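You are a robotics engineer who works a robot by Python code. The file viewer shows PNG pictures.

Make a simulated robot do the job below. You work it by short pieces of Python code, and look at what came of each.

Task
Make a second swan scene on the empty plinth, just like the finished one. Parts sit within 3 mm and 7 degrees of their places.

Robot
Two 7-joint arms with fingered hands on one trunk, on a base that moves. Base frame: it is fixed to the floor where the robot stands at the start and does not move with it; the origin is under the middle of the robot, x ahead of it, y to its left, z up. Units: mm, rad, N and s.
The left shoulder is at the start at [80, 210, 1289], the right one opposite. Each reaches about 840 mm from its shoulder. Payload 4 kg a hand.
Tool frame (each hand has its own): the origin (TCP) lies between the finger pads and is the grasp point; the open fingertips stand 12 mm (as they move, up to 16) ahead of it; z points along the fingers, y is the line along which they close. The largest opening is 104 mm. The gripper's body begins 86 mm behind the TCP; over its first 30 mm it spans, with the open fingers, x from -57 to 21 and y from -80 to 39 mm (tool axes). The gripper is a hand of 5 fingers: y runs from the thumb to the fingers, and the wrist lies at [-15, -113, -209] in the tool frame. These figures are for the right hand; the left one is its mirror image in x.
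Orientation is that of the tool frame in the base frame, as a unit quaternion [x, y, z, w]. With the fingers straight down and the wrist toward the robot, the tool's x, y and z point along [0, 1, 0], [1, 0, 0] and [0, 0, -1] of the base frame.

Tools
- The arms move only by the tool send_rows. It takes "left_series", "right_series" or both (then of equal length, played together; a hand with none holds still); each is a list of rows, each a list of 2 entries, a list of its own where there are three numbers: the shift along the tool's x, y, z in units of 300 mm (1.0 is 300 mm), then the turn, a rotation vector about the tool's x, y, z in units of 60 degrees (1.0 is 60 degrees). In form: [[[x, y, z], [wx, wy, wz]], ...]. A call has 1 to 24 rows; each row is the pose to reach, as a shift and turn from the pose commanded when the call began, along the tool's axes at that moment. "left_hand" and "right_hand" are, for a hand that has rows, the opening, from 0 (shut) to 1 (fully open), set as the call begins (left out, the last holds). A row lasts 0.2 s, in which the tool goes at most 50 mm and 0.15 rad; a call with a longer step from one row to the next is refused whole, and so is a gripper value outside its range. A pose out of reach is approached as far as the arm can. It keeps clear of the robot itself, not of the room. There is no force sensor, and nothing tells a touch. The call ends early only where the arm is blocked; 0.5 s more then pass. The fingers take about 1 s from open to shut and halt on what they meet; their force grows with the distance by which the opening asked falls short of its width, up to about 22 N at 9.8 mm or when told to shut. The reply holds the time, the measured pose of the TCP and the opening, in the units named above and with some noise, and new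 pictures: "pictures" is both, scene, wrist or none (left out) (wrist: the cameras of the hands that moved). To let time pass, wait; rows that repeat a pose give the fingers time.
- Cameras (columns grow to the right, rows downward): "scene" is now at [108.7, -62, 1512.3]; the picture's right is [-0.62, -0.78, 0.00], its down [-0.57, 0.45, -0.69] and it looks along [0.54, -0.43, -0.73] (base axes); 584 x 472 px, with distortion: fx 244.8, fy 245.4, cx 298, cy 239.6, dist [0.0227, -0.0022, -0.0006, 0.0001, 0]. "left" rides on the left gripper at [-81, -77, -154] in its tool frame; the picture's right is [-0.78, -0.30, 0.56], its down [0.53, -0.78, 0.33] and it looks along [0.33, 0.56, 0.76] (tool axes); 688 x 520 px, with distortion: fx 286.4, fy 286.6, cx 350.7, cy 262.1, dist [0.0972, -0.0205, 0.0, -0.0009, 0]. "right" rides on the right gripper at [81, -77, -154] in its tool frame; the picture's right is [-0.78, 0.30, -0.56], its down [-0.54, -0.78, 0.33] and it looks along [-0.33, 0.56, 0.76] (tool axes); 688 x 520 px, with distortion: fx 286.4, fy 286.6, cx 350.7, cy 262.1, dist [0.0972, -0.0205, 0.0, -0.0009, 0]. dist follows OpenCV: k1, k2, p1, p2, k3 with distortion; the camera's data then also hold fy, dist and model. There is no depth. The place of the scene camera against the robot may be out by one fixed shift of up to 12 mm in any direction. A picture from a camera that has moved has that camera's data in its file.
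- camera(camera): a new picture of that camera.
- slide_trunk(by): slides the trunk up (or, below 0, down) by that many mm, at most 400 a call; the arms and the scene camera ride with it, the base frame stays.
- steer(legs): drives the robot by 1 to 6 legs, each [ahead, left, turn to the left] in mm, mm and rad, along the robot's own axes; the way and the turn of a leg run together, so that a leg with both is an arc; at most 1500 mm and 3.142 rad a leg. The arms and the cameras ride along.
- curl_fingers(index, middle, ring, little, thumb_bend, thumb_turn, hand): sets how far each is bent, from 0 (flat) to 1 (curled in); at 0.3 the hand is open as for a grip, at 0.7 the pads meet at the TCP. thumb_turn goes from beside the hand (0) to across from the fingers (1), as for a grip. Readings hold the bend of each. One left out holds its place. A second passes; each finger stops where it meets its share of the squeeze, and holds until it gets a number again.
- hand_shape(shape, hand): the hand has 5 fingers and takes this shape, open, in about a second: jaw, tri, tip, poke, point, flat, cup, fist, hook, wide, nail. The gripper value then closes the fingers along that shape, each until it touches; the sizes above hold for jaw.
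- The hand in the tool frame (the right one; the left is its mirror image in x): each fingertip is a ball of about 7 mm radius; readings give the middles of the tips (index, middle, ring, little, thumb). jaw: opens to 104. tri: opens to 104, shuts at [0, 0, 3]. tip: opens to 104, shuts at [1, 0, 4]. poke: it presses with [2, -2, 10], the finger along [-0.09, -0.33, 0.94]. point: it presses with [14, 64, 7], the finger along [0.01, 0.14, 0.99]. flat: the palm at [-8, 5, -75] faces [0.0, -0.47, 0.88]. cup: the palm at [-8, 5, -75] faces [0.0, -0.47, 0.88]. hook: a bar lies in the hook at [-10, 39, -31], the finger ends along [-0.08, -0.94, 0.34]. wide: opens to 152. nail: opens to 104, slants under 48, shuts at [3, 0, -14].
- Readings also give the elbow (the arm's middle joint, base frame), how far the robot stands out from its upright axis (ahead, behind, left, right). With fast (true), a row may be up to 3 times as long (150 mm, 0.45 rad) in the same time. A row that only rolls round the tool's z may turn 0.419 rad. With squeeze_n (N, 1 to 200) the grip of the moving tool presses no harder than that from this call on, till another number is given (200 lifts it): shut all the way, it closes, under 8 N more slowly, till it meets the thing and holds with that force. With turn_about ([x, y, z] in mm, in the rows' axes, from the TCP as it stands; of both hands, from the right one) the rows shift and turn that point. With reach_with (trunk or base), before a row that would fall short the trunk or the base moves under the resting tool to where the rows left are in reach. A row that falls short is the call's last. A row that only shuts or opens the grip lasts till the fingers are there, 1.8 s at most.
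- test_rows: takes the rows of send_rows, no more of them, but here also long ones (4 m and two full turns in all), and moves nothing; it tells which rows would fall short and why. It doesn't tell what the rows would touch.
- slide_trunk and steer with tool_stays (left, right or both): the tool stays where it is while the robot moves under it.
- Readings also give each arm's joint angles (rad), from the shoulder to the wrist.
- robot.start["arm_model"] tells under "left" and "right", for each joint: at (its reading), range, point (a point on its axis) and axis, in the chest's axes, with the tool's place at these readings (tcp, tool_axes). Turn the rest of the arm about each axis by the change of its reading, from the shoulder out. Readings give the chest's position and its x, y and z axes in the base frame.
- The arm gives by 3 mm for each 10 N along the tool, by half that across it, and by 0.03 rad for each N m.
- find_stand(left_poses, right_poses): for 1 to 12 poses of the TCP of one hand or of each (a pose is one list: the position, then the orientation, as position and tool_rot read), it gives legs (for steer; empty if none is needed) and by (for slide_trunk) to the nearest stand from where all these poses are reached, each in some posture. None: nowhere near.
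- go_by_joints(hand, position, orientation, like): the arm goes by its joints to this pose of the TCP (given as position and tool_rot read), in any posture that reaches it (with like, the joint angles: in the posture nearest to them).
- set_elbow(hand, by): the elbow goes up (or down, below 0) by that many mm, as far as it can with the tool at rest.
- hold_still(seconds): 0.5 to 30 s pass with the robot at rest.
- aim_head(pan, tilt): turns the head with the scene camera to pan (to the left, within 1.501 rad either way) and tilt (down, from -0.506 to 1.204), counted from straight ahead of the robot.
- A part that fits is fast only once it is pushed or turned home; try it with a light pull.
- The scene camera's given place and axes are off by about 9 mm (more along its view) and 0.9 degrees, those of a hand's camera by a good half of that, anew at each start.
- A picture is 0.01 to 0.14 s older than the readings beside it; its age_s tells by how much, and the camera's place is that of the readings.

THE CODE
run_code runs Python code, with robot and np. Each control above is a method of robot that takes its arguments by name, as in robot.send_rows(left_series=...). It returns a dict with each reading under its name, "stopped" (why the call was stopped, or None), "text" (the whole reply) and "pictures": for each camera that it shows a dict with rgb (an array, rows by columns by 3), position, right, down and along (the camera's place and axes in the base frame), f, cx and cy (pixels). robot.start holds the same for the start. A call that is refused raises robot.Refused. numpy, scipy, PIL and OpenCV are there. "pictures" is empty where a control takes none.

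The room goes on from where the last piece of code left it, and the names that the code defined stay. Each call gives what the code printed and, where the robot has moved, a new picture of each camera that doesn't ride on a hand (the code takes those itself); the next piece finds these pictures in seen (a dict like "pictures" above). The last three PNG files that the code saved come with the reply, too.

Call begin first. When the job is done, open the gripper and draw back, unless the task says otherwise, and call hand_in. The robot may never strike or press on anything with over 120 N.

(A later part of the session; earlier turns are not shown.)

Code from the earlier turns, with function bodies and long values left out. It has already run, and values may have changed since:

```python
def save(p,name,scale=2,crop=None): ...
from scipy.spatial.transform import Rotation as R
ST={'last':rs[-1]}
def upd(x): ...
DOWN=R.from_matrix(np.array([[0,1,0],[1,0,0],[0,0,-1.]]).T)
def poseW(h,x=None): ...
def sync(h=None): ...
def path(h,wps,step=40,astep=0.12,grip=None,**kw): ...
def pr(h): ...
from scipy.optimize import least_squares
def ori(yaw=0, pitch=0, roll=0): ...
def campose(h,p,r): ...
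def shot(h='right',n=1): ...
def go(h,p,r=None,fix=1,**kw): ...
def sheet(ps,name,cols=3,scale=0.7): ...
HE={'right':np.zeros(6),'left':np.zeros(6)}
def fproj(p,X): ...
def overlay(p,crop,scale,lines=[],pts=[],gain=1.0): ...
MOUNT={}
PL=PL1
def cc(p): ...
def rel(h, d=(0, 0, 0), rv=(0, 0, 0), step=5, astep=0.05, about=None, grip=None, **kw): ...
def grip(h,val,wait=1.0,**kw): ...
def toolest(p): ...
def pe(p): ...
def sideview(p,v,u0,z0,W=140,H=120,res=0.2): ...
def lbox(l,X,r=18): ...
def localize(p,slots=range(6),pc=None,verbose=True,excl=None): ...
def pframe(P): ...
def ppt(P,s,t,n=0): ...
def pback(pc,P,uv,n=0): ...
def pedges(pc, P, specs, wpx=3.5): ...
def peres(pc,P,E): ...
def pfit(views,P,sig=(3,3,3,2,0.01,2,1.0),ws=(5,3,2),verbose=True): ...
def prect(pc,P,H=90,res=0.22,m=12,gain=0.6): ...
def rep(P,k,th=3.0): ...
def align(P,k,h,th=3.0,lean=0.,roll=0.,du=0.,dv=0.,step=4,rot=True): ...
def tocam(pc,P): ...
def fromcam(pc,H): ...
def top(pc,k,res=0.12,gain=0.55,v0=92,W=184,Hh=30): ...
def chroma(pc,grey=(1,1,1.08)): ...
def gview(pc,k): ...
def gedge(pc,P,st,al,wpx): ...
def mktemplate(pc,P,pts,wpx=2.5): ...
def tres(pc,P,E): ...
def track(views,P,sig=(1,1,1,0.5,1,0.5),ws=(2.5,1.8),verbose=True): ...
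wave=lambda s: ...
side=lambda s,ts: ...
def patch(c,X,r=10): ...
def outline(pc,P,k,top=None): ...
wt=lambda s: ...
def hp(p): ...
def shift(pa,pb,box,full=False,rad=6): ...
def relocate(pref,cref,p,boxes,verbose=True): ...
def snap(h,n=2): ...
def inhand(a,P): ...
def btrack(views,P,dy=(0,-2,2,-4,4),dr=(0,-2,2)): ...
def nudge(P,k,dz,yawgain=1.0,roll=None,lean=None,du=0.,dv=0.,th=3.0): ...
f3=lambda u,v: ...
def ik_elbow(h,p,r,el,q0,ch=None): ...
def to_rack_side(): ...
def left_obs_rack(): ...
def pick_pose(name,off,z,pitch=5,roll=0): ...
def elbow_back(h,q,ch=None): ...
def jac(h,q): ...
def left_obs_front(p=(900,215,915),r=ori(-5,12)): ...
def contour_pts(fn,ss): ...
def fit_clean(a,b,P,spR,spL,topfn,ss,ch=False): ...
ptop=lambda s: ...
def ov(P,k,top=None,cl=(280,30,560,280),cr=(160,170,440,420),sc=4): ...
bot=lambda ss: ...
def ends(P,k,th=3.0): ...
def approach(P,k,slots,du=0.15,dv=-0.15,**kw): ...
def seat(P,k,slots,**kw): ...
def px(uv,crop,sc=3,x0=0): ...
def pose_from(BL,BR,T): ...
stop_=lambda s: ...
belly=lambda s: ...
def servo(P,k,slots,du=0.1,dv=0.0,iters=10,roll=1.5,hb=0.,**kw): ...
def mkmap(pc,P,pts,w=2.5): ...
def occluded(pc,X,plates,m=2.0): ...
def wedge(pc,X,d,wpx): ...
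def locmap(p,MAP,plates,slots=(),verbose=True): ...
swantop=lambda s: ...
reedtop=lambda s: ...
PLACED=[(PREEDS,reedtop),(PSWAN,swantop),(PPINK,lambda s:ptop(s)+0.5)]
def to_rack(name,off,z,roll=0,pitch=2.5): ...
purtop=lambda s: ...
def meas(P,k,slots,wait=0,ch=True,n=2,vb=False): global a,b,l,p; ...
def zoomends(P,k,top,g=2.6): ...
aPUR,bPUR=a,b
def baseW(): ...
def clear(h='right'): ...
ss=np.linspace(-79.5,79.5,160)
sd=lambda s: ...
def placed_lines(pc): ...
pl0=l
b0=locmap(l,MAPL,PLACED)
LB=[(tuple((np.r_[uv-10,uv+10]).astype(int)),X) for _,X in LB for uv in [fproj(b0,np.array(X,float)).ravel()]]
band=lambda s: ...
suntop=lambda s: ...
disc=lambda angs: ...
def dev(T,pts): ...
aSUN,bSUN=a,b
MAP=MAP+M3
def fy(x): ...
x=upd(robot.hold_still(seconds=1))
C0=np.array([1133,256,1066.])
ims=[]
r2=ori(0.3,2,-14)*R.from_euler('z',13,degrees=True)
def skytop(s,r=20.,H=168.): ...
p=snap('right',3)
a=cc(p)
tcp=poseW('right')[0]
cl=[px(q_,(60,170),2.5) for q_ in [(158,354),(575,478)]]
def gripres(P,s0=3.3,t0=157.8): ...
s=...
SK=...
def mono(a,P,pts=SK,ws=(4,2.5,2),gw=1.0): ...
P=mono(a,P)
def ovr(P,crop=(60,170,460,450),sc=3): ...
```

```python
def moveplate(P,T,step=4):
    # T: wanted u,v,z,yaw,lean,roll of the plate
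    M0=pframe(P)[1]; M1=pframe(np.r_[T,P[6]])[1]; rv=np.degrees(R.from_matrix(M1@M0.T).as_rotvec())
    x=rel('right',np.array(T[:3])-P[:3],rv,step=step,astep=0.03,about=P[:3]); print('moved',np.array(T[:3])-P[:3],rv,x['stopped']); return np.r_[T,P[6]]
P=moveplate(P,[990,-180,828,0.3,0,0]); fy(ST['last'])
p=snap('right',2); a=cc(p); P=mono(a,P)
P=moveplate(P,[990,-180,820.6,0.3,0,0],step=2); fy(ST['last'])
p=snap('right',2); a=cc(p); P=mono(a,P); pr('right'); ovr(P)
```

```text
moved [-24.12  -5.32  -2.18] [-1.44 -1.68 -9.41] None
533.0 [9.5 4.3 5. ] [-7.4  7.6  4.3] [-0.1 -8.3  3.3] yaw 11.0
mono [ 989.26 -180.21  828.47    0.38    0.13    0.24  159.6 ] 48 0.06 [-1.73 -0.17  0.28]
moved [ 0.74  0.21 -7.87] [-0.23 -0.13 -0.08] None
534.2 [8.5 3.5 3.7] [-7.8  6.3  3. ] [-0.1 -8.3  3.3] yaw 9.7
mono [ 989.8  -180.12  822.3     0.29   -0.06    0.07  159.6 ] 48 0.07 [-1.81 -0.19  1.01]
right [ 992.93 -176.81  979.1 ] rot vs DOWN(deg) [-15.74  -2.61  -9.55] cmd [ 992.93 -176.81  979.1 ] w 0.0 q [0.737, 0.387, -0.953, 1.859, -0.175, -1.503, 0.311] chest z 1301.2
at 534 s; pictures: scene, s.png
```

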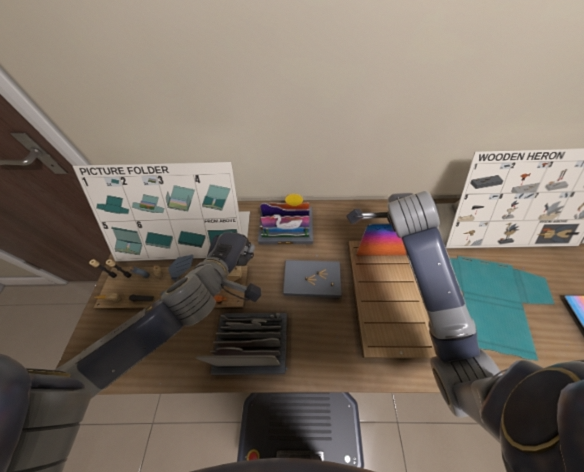

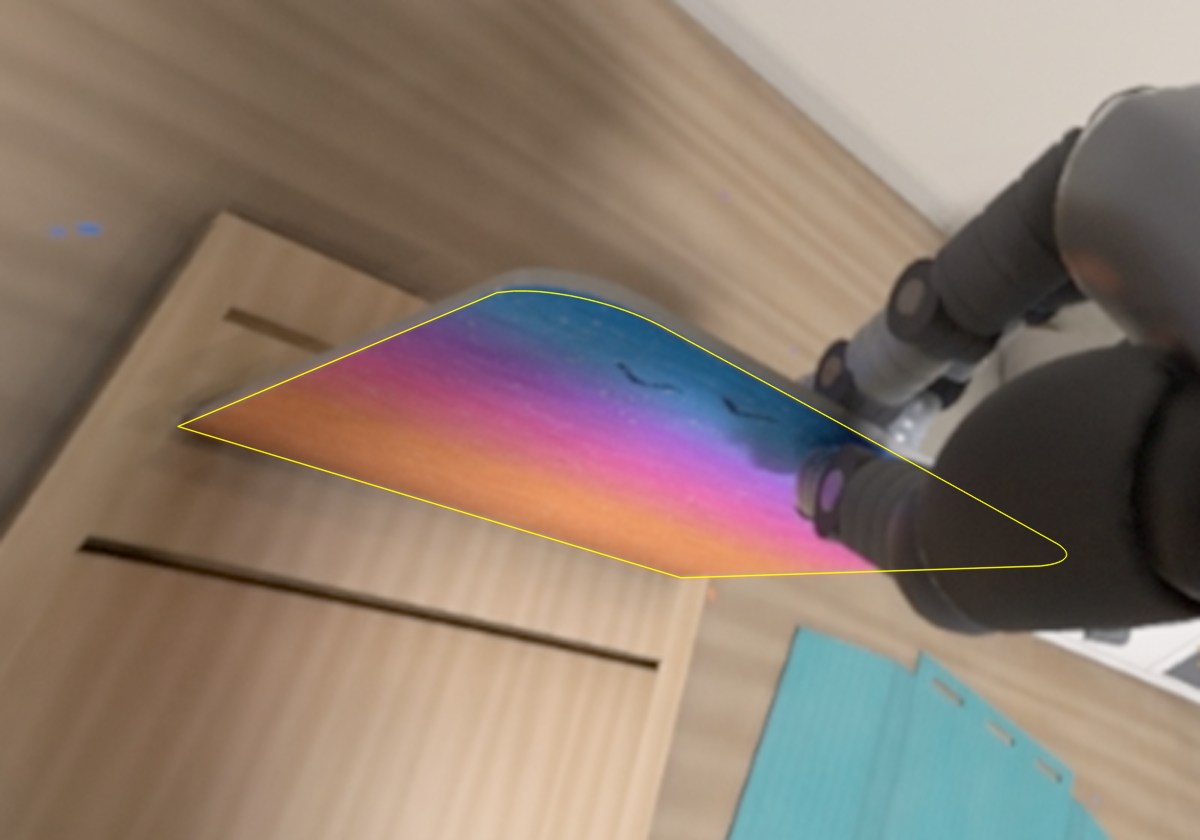

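```python
x=rel('right',(0,0,-2.2),step=1.1); print(x['stopped']); pr('right')
x=grip('right',0.07,1.5); fy(x)
p=snap('right',2); a=cc(p); P[2]=820.3
s=None
P=mono(a,P,ws=(5,3,2),gw=4); ovr(P)
```

```text
None
right [ 993.15 -176.83  978.7 ] rot vs DOWN(deg) [-15.84  -2.96  -9.55] cmd [ 993.15 -176.83  978.7 ] w 0.0 q [0.738, 0.38, -0.955, 1.861, -0.182, -1.494, 0.309] chest z 1301.2
width 7.1 [[9.7, 10.6, 4.3], [-9.4, 11.4, 4.3], [-24.6, -6.5, -55.0], [-35.7, -7.6, -62.2], [0.3, -12.4, 3.4]]
537.7 [ 9.7 10.6  4.3] [-9.4 11.4  4.3] [  0.3 -12.4   3.4] yaw 2.4
mono [ 990.27 -179.06  822.67    0.31   -0.52    0.12  159.6 ] 47 0.1 [-2.62 -1.2   5.38]
at 538 s; pictures: scene, s.png
```

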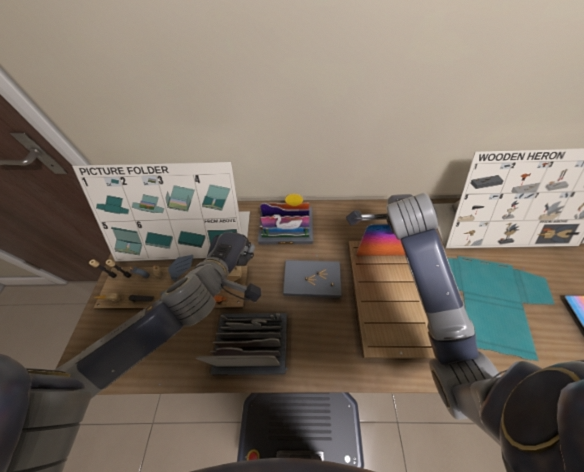

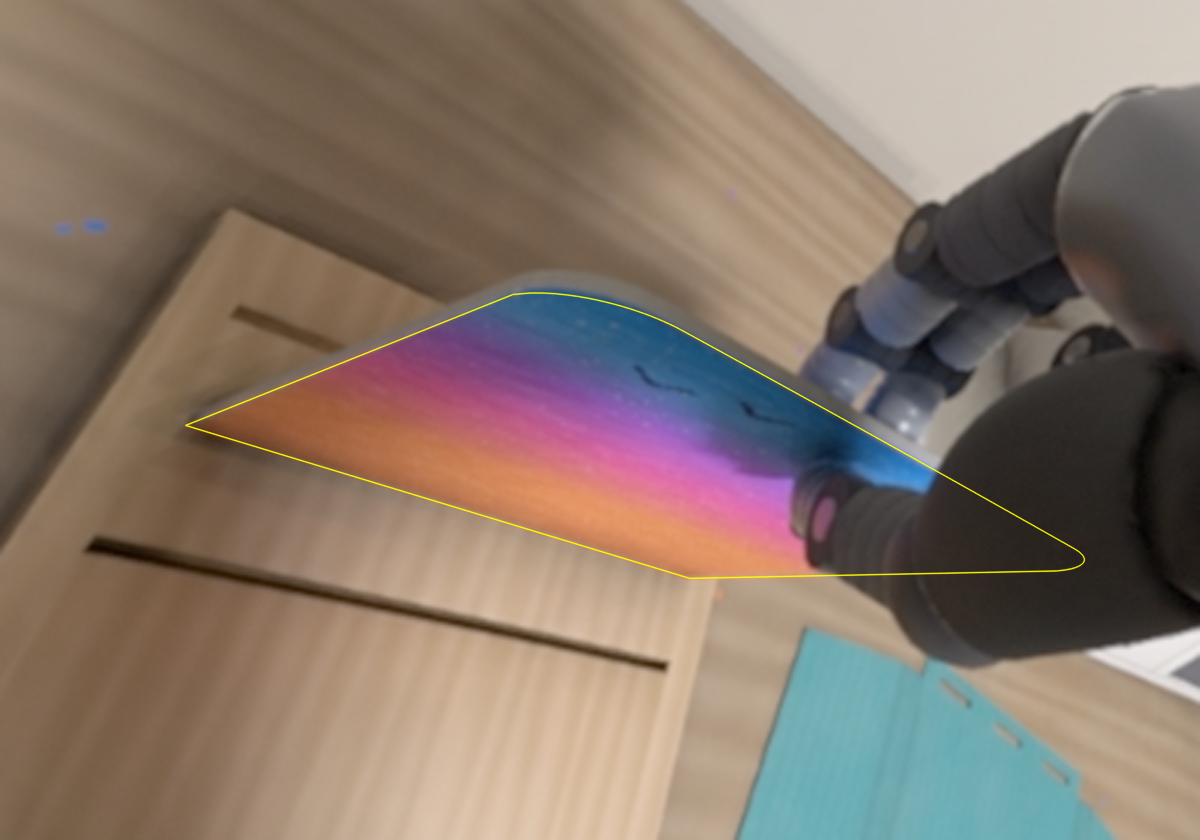

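```python
pr('right'); rr=ori(0.3,2.5,-7)
go('right',(991.6,-171,977.5),rr,step=2,astep=0.025); pr('right')
p=snap('right',2); a=cc(p)
def gripres(P,s0=8.5,t0=156.): return ppt(P,s0,t0,1.5)-poseW('right')[0]
P=mono(a,P,ws=(5,3,2),gw=4); print(ppt(P,8.5,156,1.5)); ovr(P)
```

```text
right [ 992.93 -174.87  975.1 ] rot vs DOWN(deg) [-15.71  -2.77  -9.55] cmd [ 993.15 -176.83  978.7 ] w 7.1 q [0.74, 0.374, -0.956, 1.855, -0.185, -1.489, 0.311] chest z 1300.4
right [ 989.18 -171.29  977.4 ] rot vs DOWN(deg) [-6.77 -2.59 -0.27] cmd [ 991.6 -171.   977.5] w 7.1 q [0.843, 0.358, -0.888, 1.883, 0.112, -1.421, 0.094] chest z 1300.4
mono [ 989.42 -180.16  823.18    0.22   -1.41    0.02  159.6 ] 48 0.08 [-2.14 -0.44  1.77]
[ 987.04 -171.73  979.17]
at 542 s; pictures: scene, s.png
```

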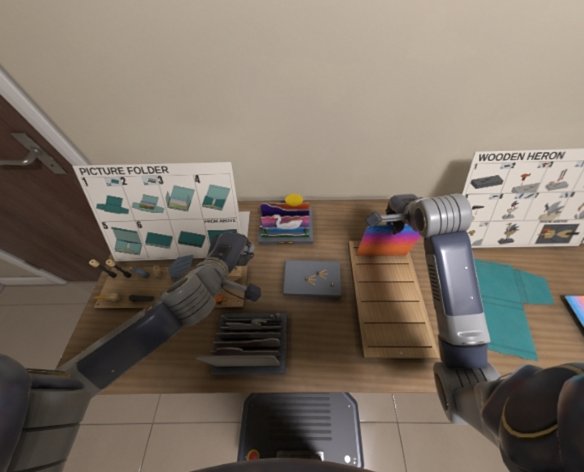

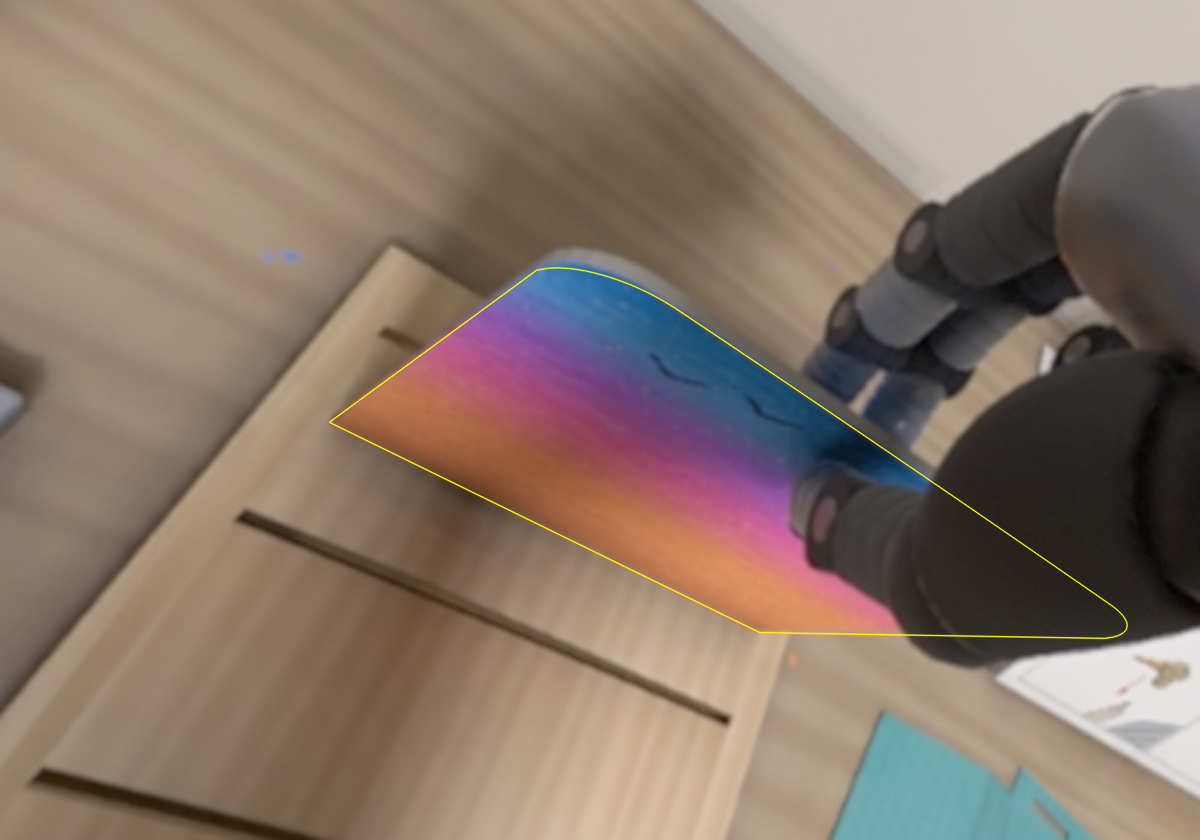

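```python
x=rel('right',(2.3,0,-0.5),step=1.2); pr('right')
x=grip('right',0.0,1.5,squeeze_n=7); fy(x); pr('right')
x=rel('right',(0,0,12),step=3); print(x['stopped']); fy(x)
x=upd(robot.hold_still(seconds=1.5)); fy(x)
p=snap('right',2); a=cc(p); P[2]+=10; P[4]=0
best=None
for y_ in (0,-4,4):
    Q=P.copy();Q[3]+=y_; Q=mono(a,Q,ws=(6,4,2),gw=2)
P=mono(a,P,ws=(6,4,2),gw=2); ovr(P)
```

```text
right [ 993.31 -170.87  975.6 ] rot vs DOWN(deg) [-6.77 -2.59 -0.27] cmd [ 993.31 -170.87  975.6 ] w 7.1 q [0.84, 0.365, -0.887, 1.873, 0.115, -1.415, 0.096] chest z 1300.4
width 0.3 [[8.5, 5.4, 3.7], [-8.5, 5.6, 4.2], [-25.6, -4.7, -65.4], [-37.0, -4.7, -71.4], [-0.6, -8.2, 2.6]]
545.3 [8.5 5.4 3.7] [-8.5  5.6  4.2] [-0.6 -8.2  2.6] yaw 0.7
right [ 993.33 -170.64  975.6 ] rot vs DOWN(deg) [-6.77 -2.59 -0.27] cmd [ 993.31 -170.87  975.6 ] w 0.3 q [0.84, 0.365, -0.887, 1.873, 0.113, -1.415, 0.096] chest z 1300.4
None
546.5 [8.5 5.4 3.7] [-8.5  5.6  4.2] [-0.6 -8.2  2.6] yaw 0.7
548.0 [8.  6.2 4.2] [-8.5  5.6  4.2] [-0.6 -8.2  2.6] yaw -2.1
mono [ 986.09 -179.24  834.16   -2.14    1.46   -0.22  159.6 ] 48 0.07 [-0.62 -0.14  3.14]
mono [ 986.09 -179.25  834.17   -2.14    1.46   -0.23  159.6 ] 48 0.08 [-0.62 -0.12  3.14]
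mono [ 994.29 -181.59  801.24   -2.04    2.71    0.01  159.6 ] 40 0.21 [ 10.94  -3.23 -29.9 ]
mono [ 986.09 -179.24  834.16   -2.14    1.46   -0.22  159.6 ] 48 0.07 [-0.62 -0.14  3.14]
at 548 s; pictures: scene, s.png
```

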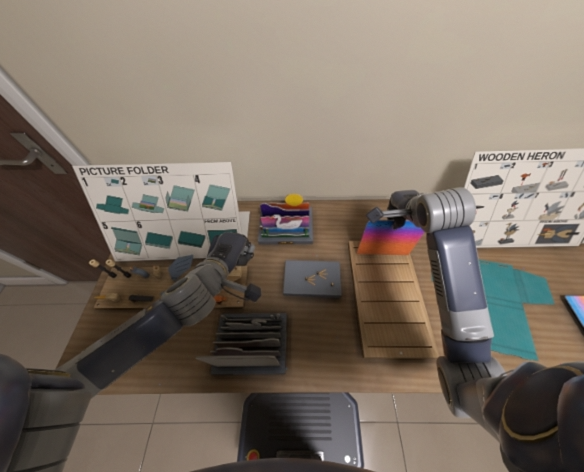

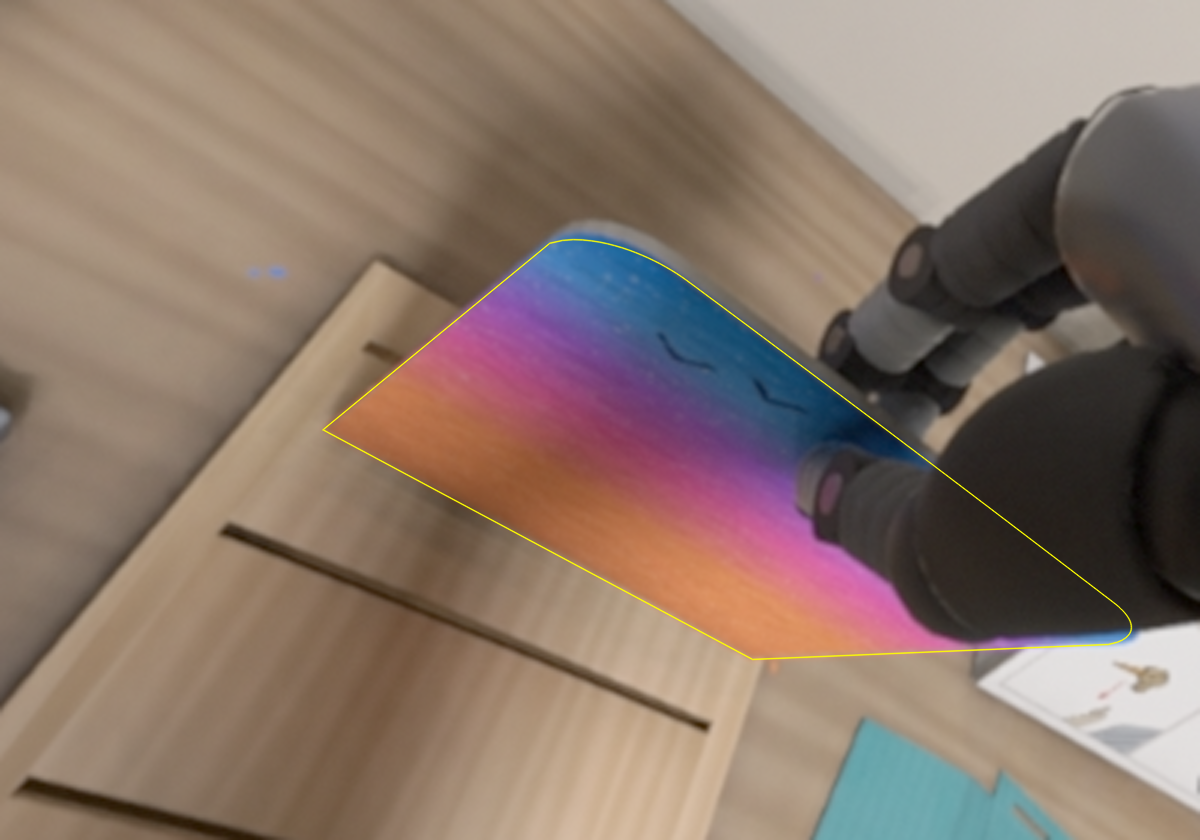

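```python
P=moveplate(P,[990,-180,860,0.3,0,0],step=8); rr=poseW('right')[1]; off=poseW('right')[0]-P[:3]; print(off)
sync('right'); path('right',[((1010,-160,1070),None),((1080,-50,1112),None),((1150,90,1118),None),((1170,127.7+off[1],1115),None)],step=14); fy(ST['last']); print(clear())
go('right',(1170.9+off[0],127+off[1],1070),rr,step=10); pr('right'); fy(ST['last'])
p=shot('right',3); l=shot('left',3); P=np.r_[poseW('right')[0]-off,0.3,0,0,159.6]
a=locmap(p,MAP,PLACED+[(P,skytop)],()); b=relocate(pl0,b0,l,LB)
P=mono(a,P,ws=(6,4,2),gw=2); rep(P,5)
CL=(240,0,550,280); CR=(130,200,440,480); ov(P,5,skytop,CL,CR)
```

```text
moved [ 3.91 -0.76 25.84] [ 0.2  -1.46  2.44] None
[  1.45   7.02 152.9 ]
556.5 [8.  6.2 4.2] [-8.5  5.6  4.2] [-0.6 -8.2  2.6] yaw -2.1
(376.6, array([ 850.,  -64., 1209.]))
right [1172.61  133.68 1068.6 ] rot vs DOWN(deg) [-7.21 -4.24  2.18] cmd [1172.35  134.02 1070.  ] w 0.3 q [-0.253, 1.241, -0.794, 0.759, 0.201, -1.321, 0.705] chest z 1299.6
559.3 [8.  6.2 4.2] [-8.5  5.6  4.2] [-0.6 -8.2  2.6] yaw -2.1
locmap 151 0 med px 0.13 [ 0.05 -0.2  -0.36] [ 0.1  -0.04  0.06]
reloc 12 [-0.05  0.3  -0.33] [ 0.01 -0.05  0.02] 0.85
mono [1167.84  125.08  915.55    1.02    0.98    0.17  159.6 ] 48 0.14 [-0.93 -0.88  3.02]
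left end du,v,h [-4.05 76.65 93.4 ]  right end [ -2.01 -82.94  92.93]  mid [-3.03 -3.15 93.16] yaw err 0.73 lean 1.0 roll 0.17 W 159.6
at 560 s; pictures: scene, s.png
```

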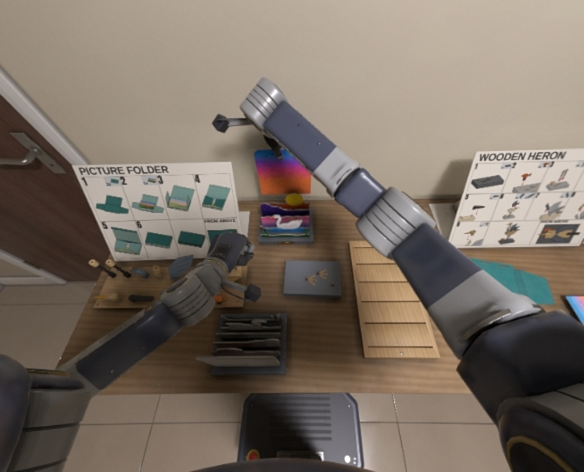

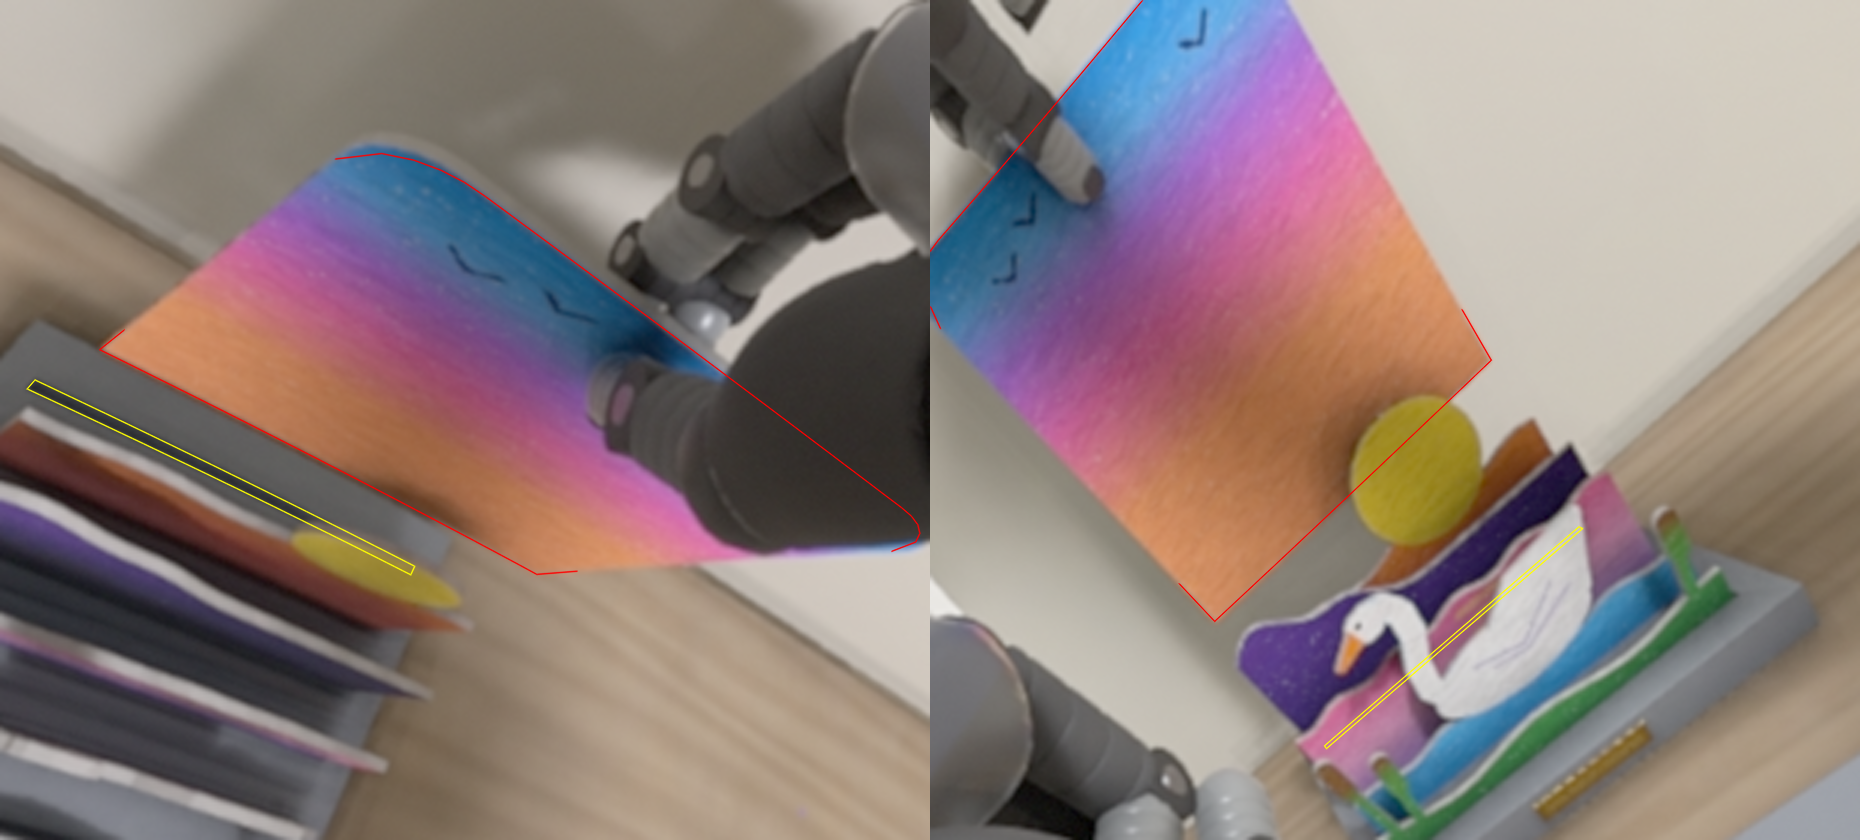

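```python
spR=[('B',np.arange(-75,76,7.)),('L',np.arange(5,146,9.)),('R',np.arange(5,100,8.))]; spL=[('B',np.r_[-77,-73,-69,np.arange(5,78,7.)]),('L',np.arange(5,146,9.)),('R',np.arange(5,140,9.))]
flat=lambda s:168.+0*np.asarray(s,float)
P=fit_clean(a,b,P,spR,spL,flat,np.arange(28,62,4.),ch=True); rep(P,5)
B_=chroma(b); T_=mktemplate(B_,P,contour_pts(flat,[-35,-30,-25,-20,-15,30,35,40,45,50,55,60]),2.5); print(np.array([t[0] for t in T_]).round(1).tolist())
Ht=np.median([t[0][1] for t in T_]); print(Ht)
save(np.hstack([prect(a,P,180,0.25),prect(b,P,180,0.25)]),'s.png',1)
```

```text
edges [(50, np.float64(0.16)), (45, np.float64(0.11))] sd [0.05 0.07 0.12 0.04 0.01 0.04 0.08]
top offs R [0.83 0.73 0.72 0.8  0.88 0.87 0.86 0.85 0.76] L [1.05 0.81 0.81 0.89 0.81 0.82 0.82 0.66 0.66]
left end du,v,h [-3.94 76.58 92.75]  right end [ -1.89 -82.89  92.51]  mid [-2.91 -3.15 92.63] yaw err 0.74 lean 0.9 roll 0.09 W 159.5
[[-29.7, 169.0], [-24.7, 168.9], [-19.7, 168.9], [-14.7, 168.9], [30.2, 168.8], [35.2, 168.8], [40.2, 168.9], [45.2, 168.8], [50.2, 168.8], [55.1, 168.7], [60.1, 168.7]]
168.81508231238502
at 560 s; pictures: s.png
```

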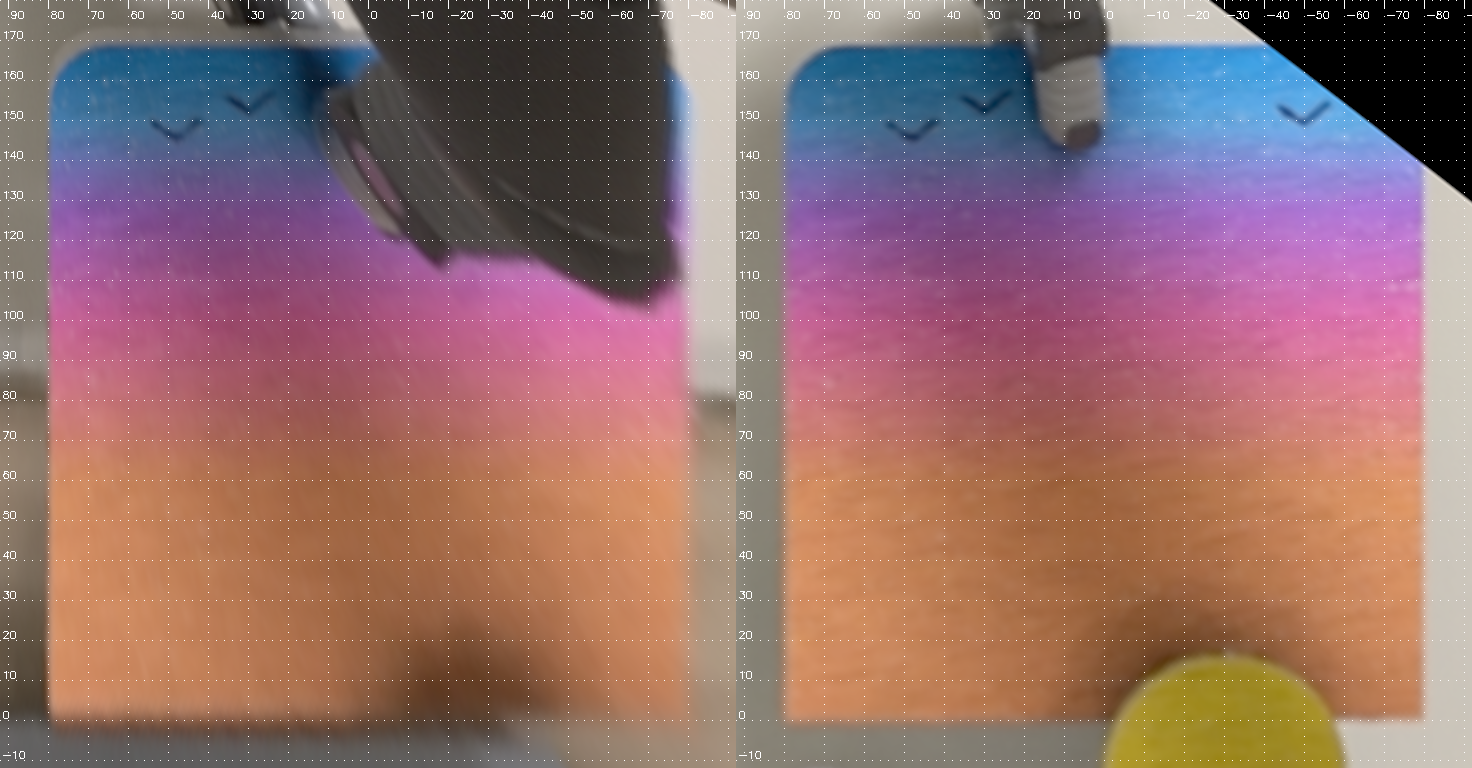

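```python
skytop2=lambda s:skytop(s,15.,168.8)
hw=P[6]/2; topp=lambda ss_:[((s_,168.8),(1,0)) for s_ in ss_]
ptsR=bot(np.r_[np.arange(-10,72,6),74,76,77.5])+bot([-74,-68,-62,-56])+side(hw,np.r_[np.arange(4,30,4),np.arange(30,150,8)])+side(-hw,np.arange(8,100,6))+topp(np.arange(26,64,4))
ptsL=bot(np.arange(6,78,8))+side(hw,np.arange(8,150,6))+side(-hw,np.arange(8,130,6))+topp([-30,-25,-20,-15,30,35,40,45,50,55,60])
TR=mktemplate(chroma(a),P,ptsR,2.5); TL_=mktemplate(chroma(b),P,ptsL,2.5); print(len(TR),len(ptsR),len(TL_),len(ptsL))
print(dev(TR,ptsR).round(1),dev(TL_,ptsL).round(1))
TR=[t for t,d in zip(TR,dev(TR,ptsR)) if d<1.3]; TL_=[t for t,d in zip(TL_,dev(TL_,ptsL)) if d<0.8]
TL_+=[(np.array(st,float),np.array(al,float)) for st,al in topp(np.arange(-62,-32,5))+side(-hw,np.arange(132,152,6))]
TOP=skytop2
P=meas(P,5,(),vb=True)
P=nudge(P,5,-45,yawgain=1,roll=-1.5,lean=0,du=0.0,dv=-1.3); print(ST['last']['stopped'])
P=meas(P,5,(),vb=True)
if abs(ends(P,5)[:,0]).max()<5 and not ST['last']['stopped']:
    P=nudge(P,5,10-(P[2]-PL[2]),yawgain=1,roll=-1.6,lean=0,du=0.0,dv=-1.3); print(ST['last']['stopped'])
    P=meas(P,5,(),vb=True)
print(a['position']); CR=(110,200,420,480); ov(P,5,skytop2,CL,CR)
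```

```text
69 69 65 65
[0.7 0.3 0.3 0.3 0.  0.  0.  0.  0.  0.  0.3 0.6 0.3 0.6 0.5 0.5 0.5 0.4 0.  0.8 0.7 0.4 0.3 0.3 0.1 0.1 0.  0.1 0.  0.  0.  0.1 0.2 0.1 0.1 0.1 0.1
 0.1 0.1 0.1 0.1 0.  0.  0.  0.3 0.  0.3 0.3 0.  0.3 0.3 0.6 0.6 0.8 0.8 0.5 0.3 0.3 0.  0.  0.  0.1 0.1 0.  0.1 0.1 0.1 0.1 0. ] [0.  0.1 0.1 0.3 0.1 0.4 0.3 0.3 0.3 0.1 0.  0.1 0.1 0.1 0.3 0.1 0.1 0.1 0.3 0.1 0.1 0.  0.2 0.2 0.1 0.  0.  0.1 0.1 0.1 0.1 0.3 0.1 0.1 0.1 0.1 0.1
 0.  0.  0.  0.  0.  0.  0.1 0.1 0.  0.  0.  0.  0.1 0.  0.  0.  0.  0.2 0.2 0.1 0.1 0.1 0.  0.1 0.  0.  0.2 0.2]
locmap 147 0 med px 0.14 [-0.02 -0.1  -0.47] [ 0.09 -0.04  0.07]
reloc 12 [-0.02  0.4  -0.31] [-0.01 -0.04  0.01] 0.88
left end du,v,h [-3.82 76.53 92.65]  right end [ -1.65 -82.94  92.53]  mid [-2.74 -3.2  92.59] yaw err 0.78 lean 0.8 roll 0.05 W 159.5
    t 560.3 score 0.10 69 75 in hand [ -13.64    8.99 -151.63   -1.05    4.86    6.66]
  nudge [  2.73   1.92 -45.  ] [-1.55 -0.8  -0.78]
None
locmap 138 0 med px 0.13 [-0.94 -0.11 -0.38] [ 0.07 -0.03  0.11]
reloc 11 [-0.05  0.39 -0.27] [-0.   -0.04  0.  ] 0.86
left end du,v,h [-3.14 82.52 48.37]  right end [ -2.53 -76.97  47.78]  mid [-2.83  2.78 48.07] yaw err 0.22 lean 1.0 roll 0.22 W 159.5
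    t 563.0 score 0.08 64 60 in hand [ -15.86   13.06 -150.6    -0.9     5.8     8.2 ]
  nudge [  2.86  -4.06 -38.1 ] [-1.82 -1.05 -0.22]
None
locmap 148 0 med px 0.15 [-1.11  0.2   0.12] [ 0.13 -0.14  0.07]
reloc 11 [-0.03  0.39  0.04] [ 0.01 -0.   -0.03] 1.42
left end du,v,h [-0.63 77.33  6.92]  right end [ -3.31 -82.05  12.05]  mid [-1.97 -2.36  9.49] yaw err -0.96 lean 1.1 roll -1.84 W 159.5
    t 565.3 score 0.11 44 48 in hand [ -19.07   12.13 -150.84   -1.53    7.11    7.81]
[1088.51  236.69 1110.98]
at 565 s; pictures: scene, s.png
```

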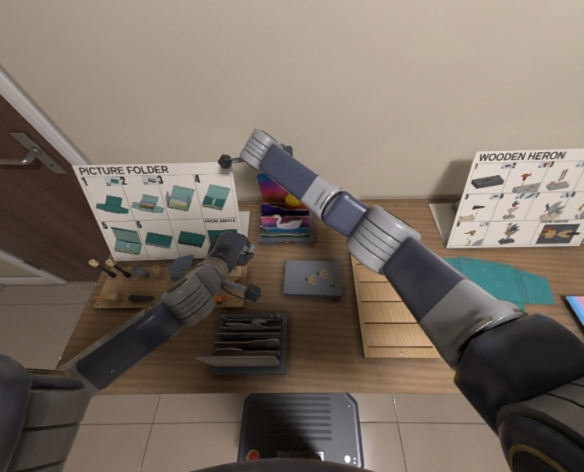

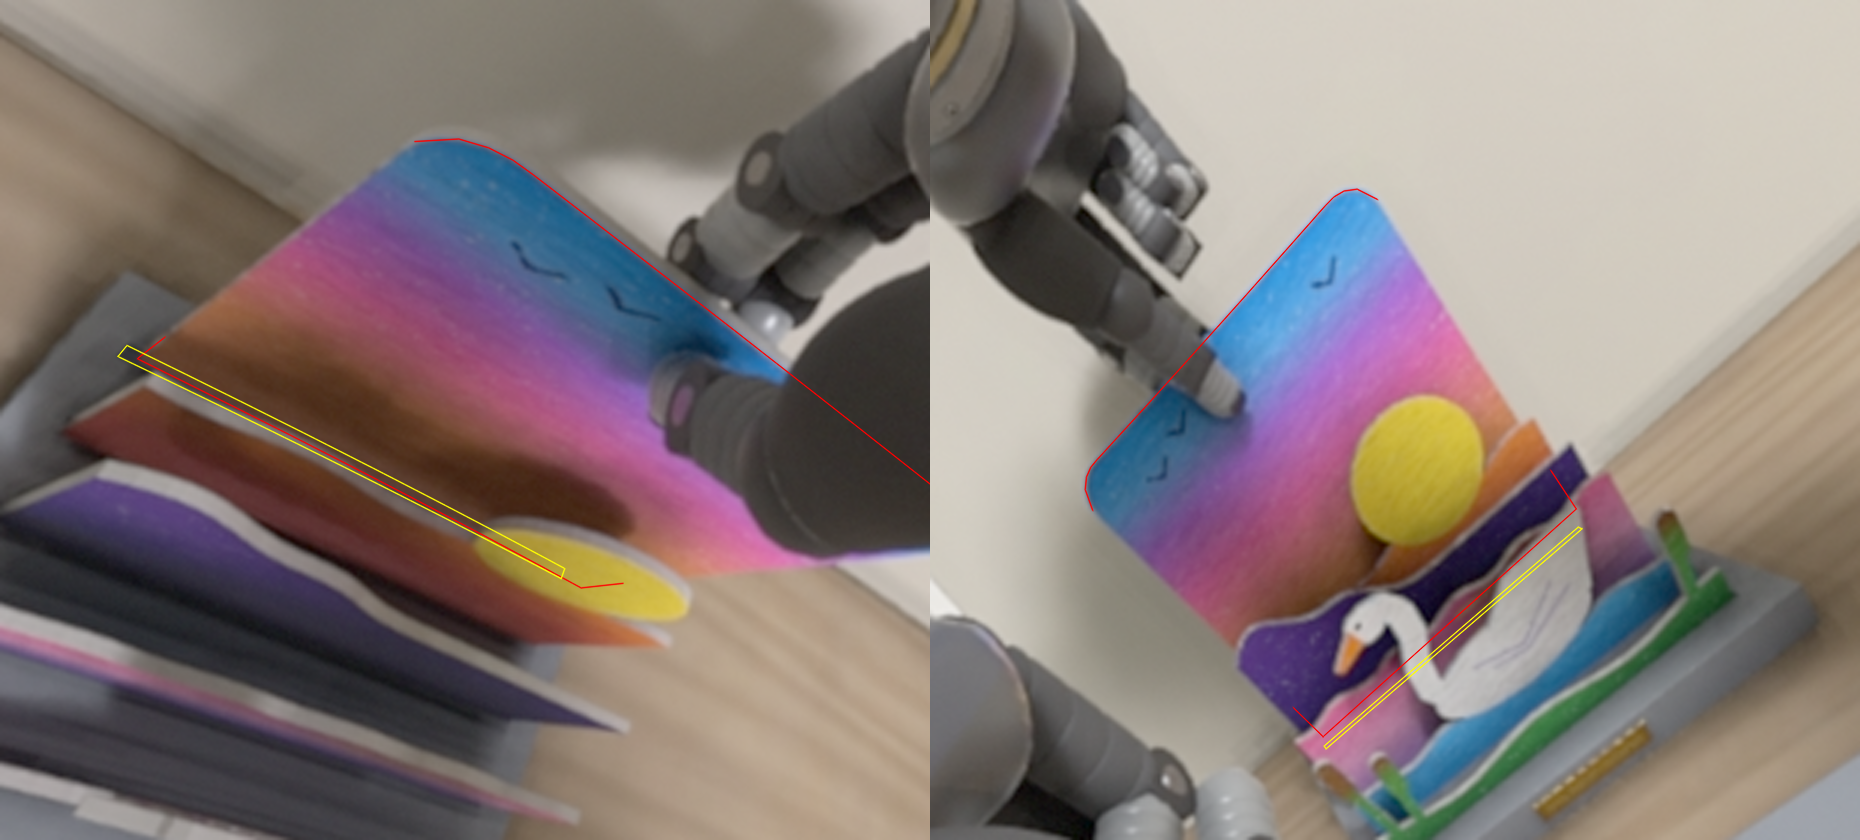

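```python
P,ok=servo(P,5,(),du=-0.15,dv=0,iters=9,roll=-1.6,hb=0.7)
print(ok); pr('right'); zoomends(P,5,skytop2,2)
```

```text
left end du,v,h [-1.03 77.29  6.84]  right end [ -3.52 -82.09  12.03]  mid [-2.27 -2.4   9.44] yaw err -0.90 lean 1.2 roll -1.86 W 159.5
    t 565.3 score 0.10 39 48 in hand [ -19.42   12.27 -150.82   -1.46    7.24    7.86]
  nudge [ 1.8   0.94 -3.73] [0.   0.   0.81]
left end du,v,h [-0.83 77.99  3.29]  right end [ -1.38 -81.4    9.04]  mid [-1.1  -1.7   6.16] yaw err -0.20 lean 1.5 roll -2.07 W 159.5
    t 566.0 score 0.10 41 46 in hand [ -19.78   12.22 -150.87   -1.61    7.4     7.85]
  nudge [ 0.48  0.24 -4.99] [ 0.  0. -0.]
left end du,v,h [ 0.07 78.71 -2.13]  right end [ -0.42 -80.68   3.55]  mid [-0.18 -0.98  0.71] yaw err -0.17 lean 1.1 roll -2.04 W 159.5
    t 566.8 score 0.10 40 45 in hand [ -18.76   12.2  -151.06   -1.6     7.03    7.85]
  nudge [ 0.01  1.23 -0.85] [0.   0.   0.14]
left end du,v,h [ 0.27 79.27 -2.35]  right end [ -0.4  -80.12   3.36]  mid [-0.07 -0.43  0.51] yaw err -0.24 lean 0.9 roll -2.05 W 159.5
    t 567.5 score 0.09 37 44 in hand [ -18.38   12.09 -151.15   -1.65    6.89    7.82]
  nudge [-0.06  0.68 -0.66] [0.   0.   0.19]
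left end du,v,h [-0.56 79.07 -2.59]  right end [  1.1  -80.29   3.65]  mid [ 0.27 -0.61  0.53] yaw err 0.59 lean 0.9 roll -2.24 W 159.5
    t 567.9 score 0.09 37 44 in hand [ -18.41   12.01 -150.95   -1.23    6.76    7.8 ]
  nudge [-0.3   0.85 -0.95] [ 0.    0.   -0.48]
left end du,v,h [-1.29 79.53 -4.31]  right end [  0.4  -79.79   2.75]  mid [-0.44 -0.13 -0.78] yaw err 0.61 lean 0.9 roll -2.54 W 159.5
    t 568.5 score 0.11 37 44 in hand [ -18.11   11.41 -150.96   -0.73    6.59    7.6 ]
  nudge [ 0.2   0.38 -0.05] [ 0.    0.   -0.49]
left end du,v,h [ 0.05 80.39 -4.2 ]  right end [  0.95 -78.96   2.53]  mid [ 0.5   0.72 -0.83] yaw err 0.32 lean 0.7 roll -2.42 W 159.5
    t 569.0 score 0.09 37 44 in hand [ -17.5    11.78 -150.77   -0.59    6.32    7.79]
  nudge [-0.32 -0.33 -2.5 ] [ 0.    0.   -0.19]
left end du,v,h [-0.28 80.05 -7.48]  right end [  0.53 -79.28  -0.49]  mid [ 0.12  0.38 -3.99] yaw err 0.29 lean 0.8 roll -2.51 W 159.5
    t 569.6 score 0.11 36 44 in hand [ -17.72   11.78 -150.93   -0.55    6.43    7.81]
  nudge [-0.14 -0.09 -2.5 ] [ 0.    0.   -0.17]
left end du,v,h [-0.69 80.62 -8.61]  right end [ -0.45 -78.74  -2.39]  mid [-0.57  0.94 -5.5 ] yaw err 0.09 lean 0.8 roll -2.23 W 159.5
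    t 570.5 score 0.11 34 43 in hand [ -17.7    12.3  -150.69   -0.32    6.37    7.99]
IN
True
right [1174.46  143.84  968.6 ] rot vs DOWN(deg) [-10.45  -5.92   0.81] cmd [1174.46  143.84  968.6 ] w 0.3 q [-0.358, 1.15, -0.841, 0.534, 0.077, -1.112, 0.846] chest z 1299.6
at 571 s; pictures: scene, s.png
```

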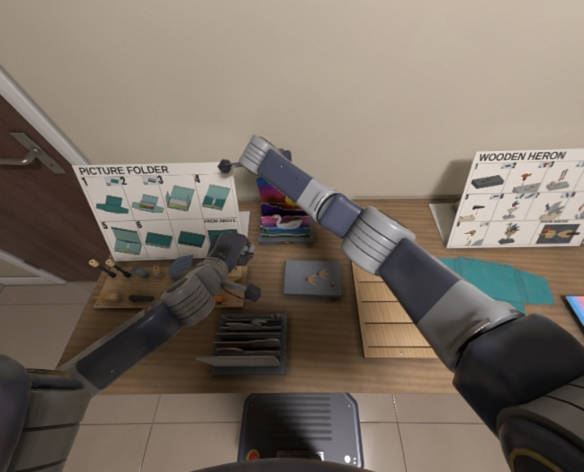

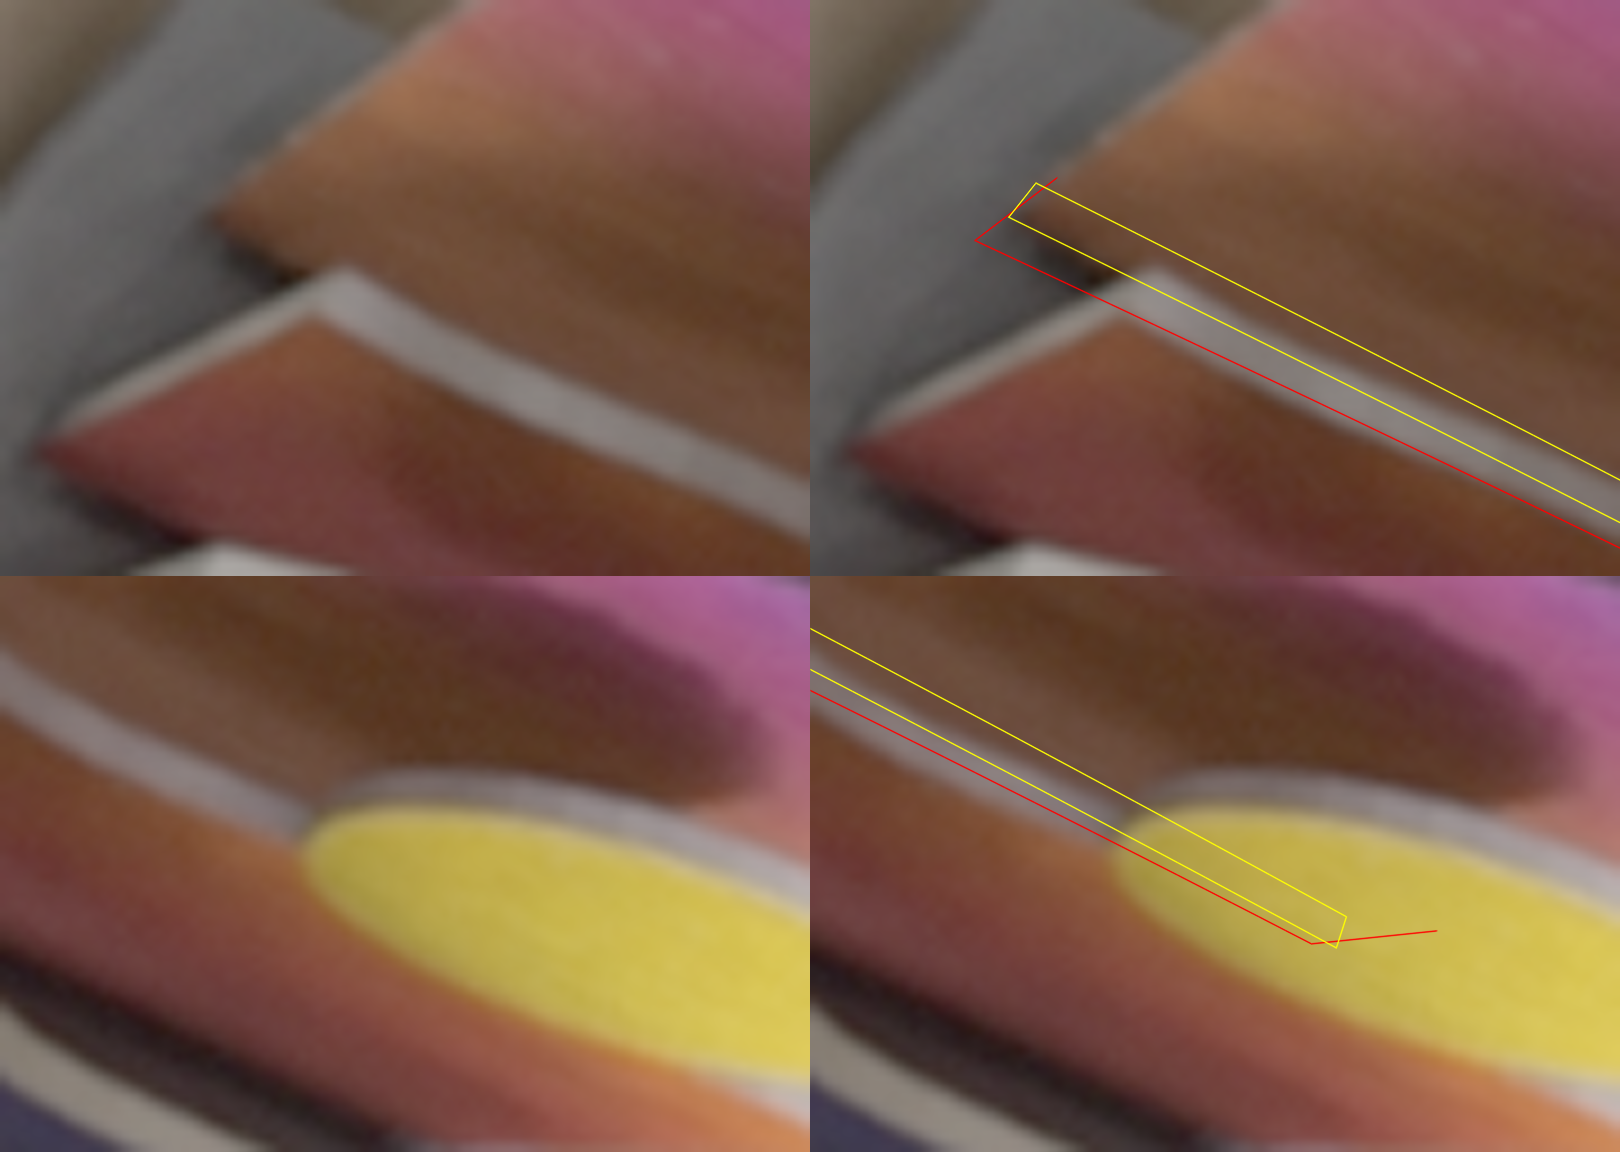

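```python
P=nudge(P,5,-1.5,yawgain=0,roll=P[5]+0.9,du=ends(P,5)[:,0].mean(),dv=0.5); P=meas(P,5,())
P=seat(P,5,()); pr('right'); ov(P,5,skytop2,CL,CR)
```

```text
nudge [ 0.   -0.44 -1.5 ] [0.9 0.  0. ]
left end du,v,h [-0.23 79.57 -9.22]  right end [ -0.07 -79.87  -5.24]  mid [-0.15 -0.15 -7.23] yaw err 0.06 lean 0.9 roll -1.43 W 159.5
    t 571.3 score 0.09 34 42 in hand [ -17.66   11.81 -150.84   -0.32    6.38    7.81]
left end du,v,h [ -0.79  80.67 -10.91]  right end [ -0.36 -78.81  -9.39]  mid [ -0.57   0.93 -10.15] yaw err 0.15 lean 0.5 roll -0.55 W 159.5
    t 572.2 score 0.10 32 42 in hand [ -18.56   12.28 -150.7    -0.22    6.71    8.  ]
left end du,v,h [ -0.56  81.71 -10.76]  right end [ -0.15 -77.78 -11.57]  mid [ -0.36   1.97 -11.17] yaw err 0.15 lean 0.2 roll 0.29 W 159.5
    t 573.1 score 0.09 30 40 in hand [ -19.35   13.17 -150.55   -0.26    6.98    8.3 ]
left end du,v,h [ -1.17  81.92 -10.86]  right end [ -0.44 -77.57 -11.85]  mid [ -0.81   2.17 -11.36] yaw err 0.26 lean 0.4 roll 0.36 W 159.5
    t 573.8 score 0.12 30 41 in hand [ -19.95   12.99 -150.16   -0.17    7.25    8.32]
right [1173.83  138.01  963.9 ] rot vs DOWN(deg) [-8.33 -7.09  0.65] cmd [1173.83  138.01  963.9 ] w 0.0 q [-0.311, 1.1, -0.843, 0.614, 0.058, -1.096, 0.871] chest z 1300.4
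at 574 s; pictures: scene, s.png
```

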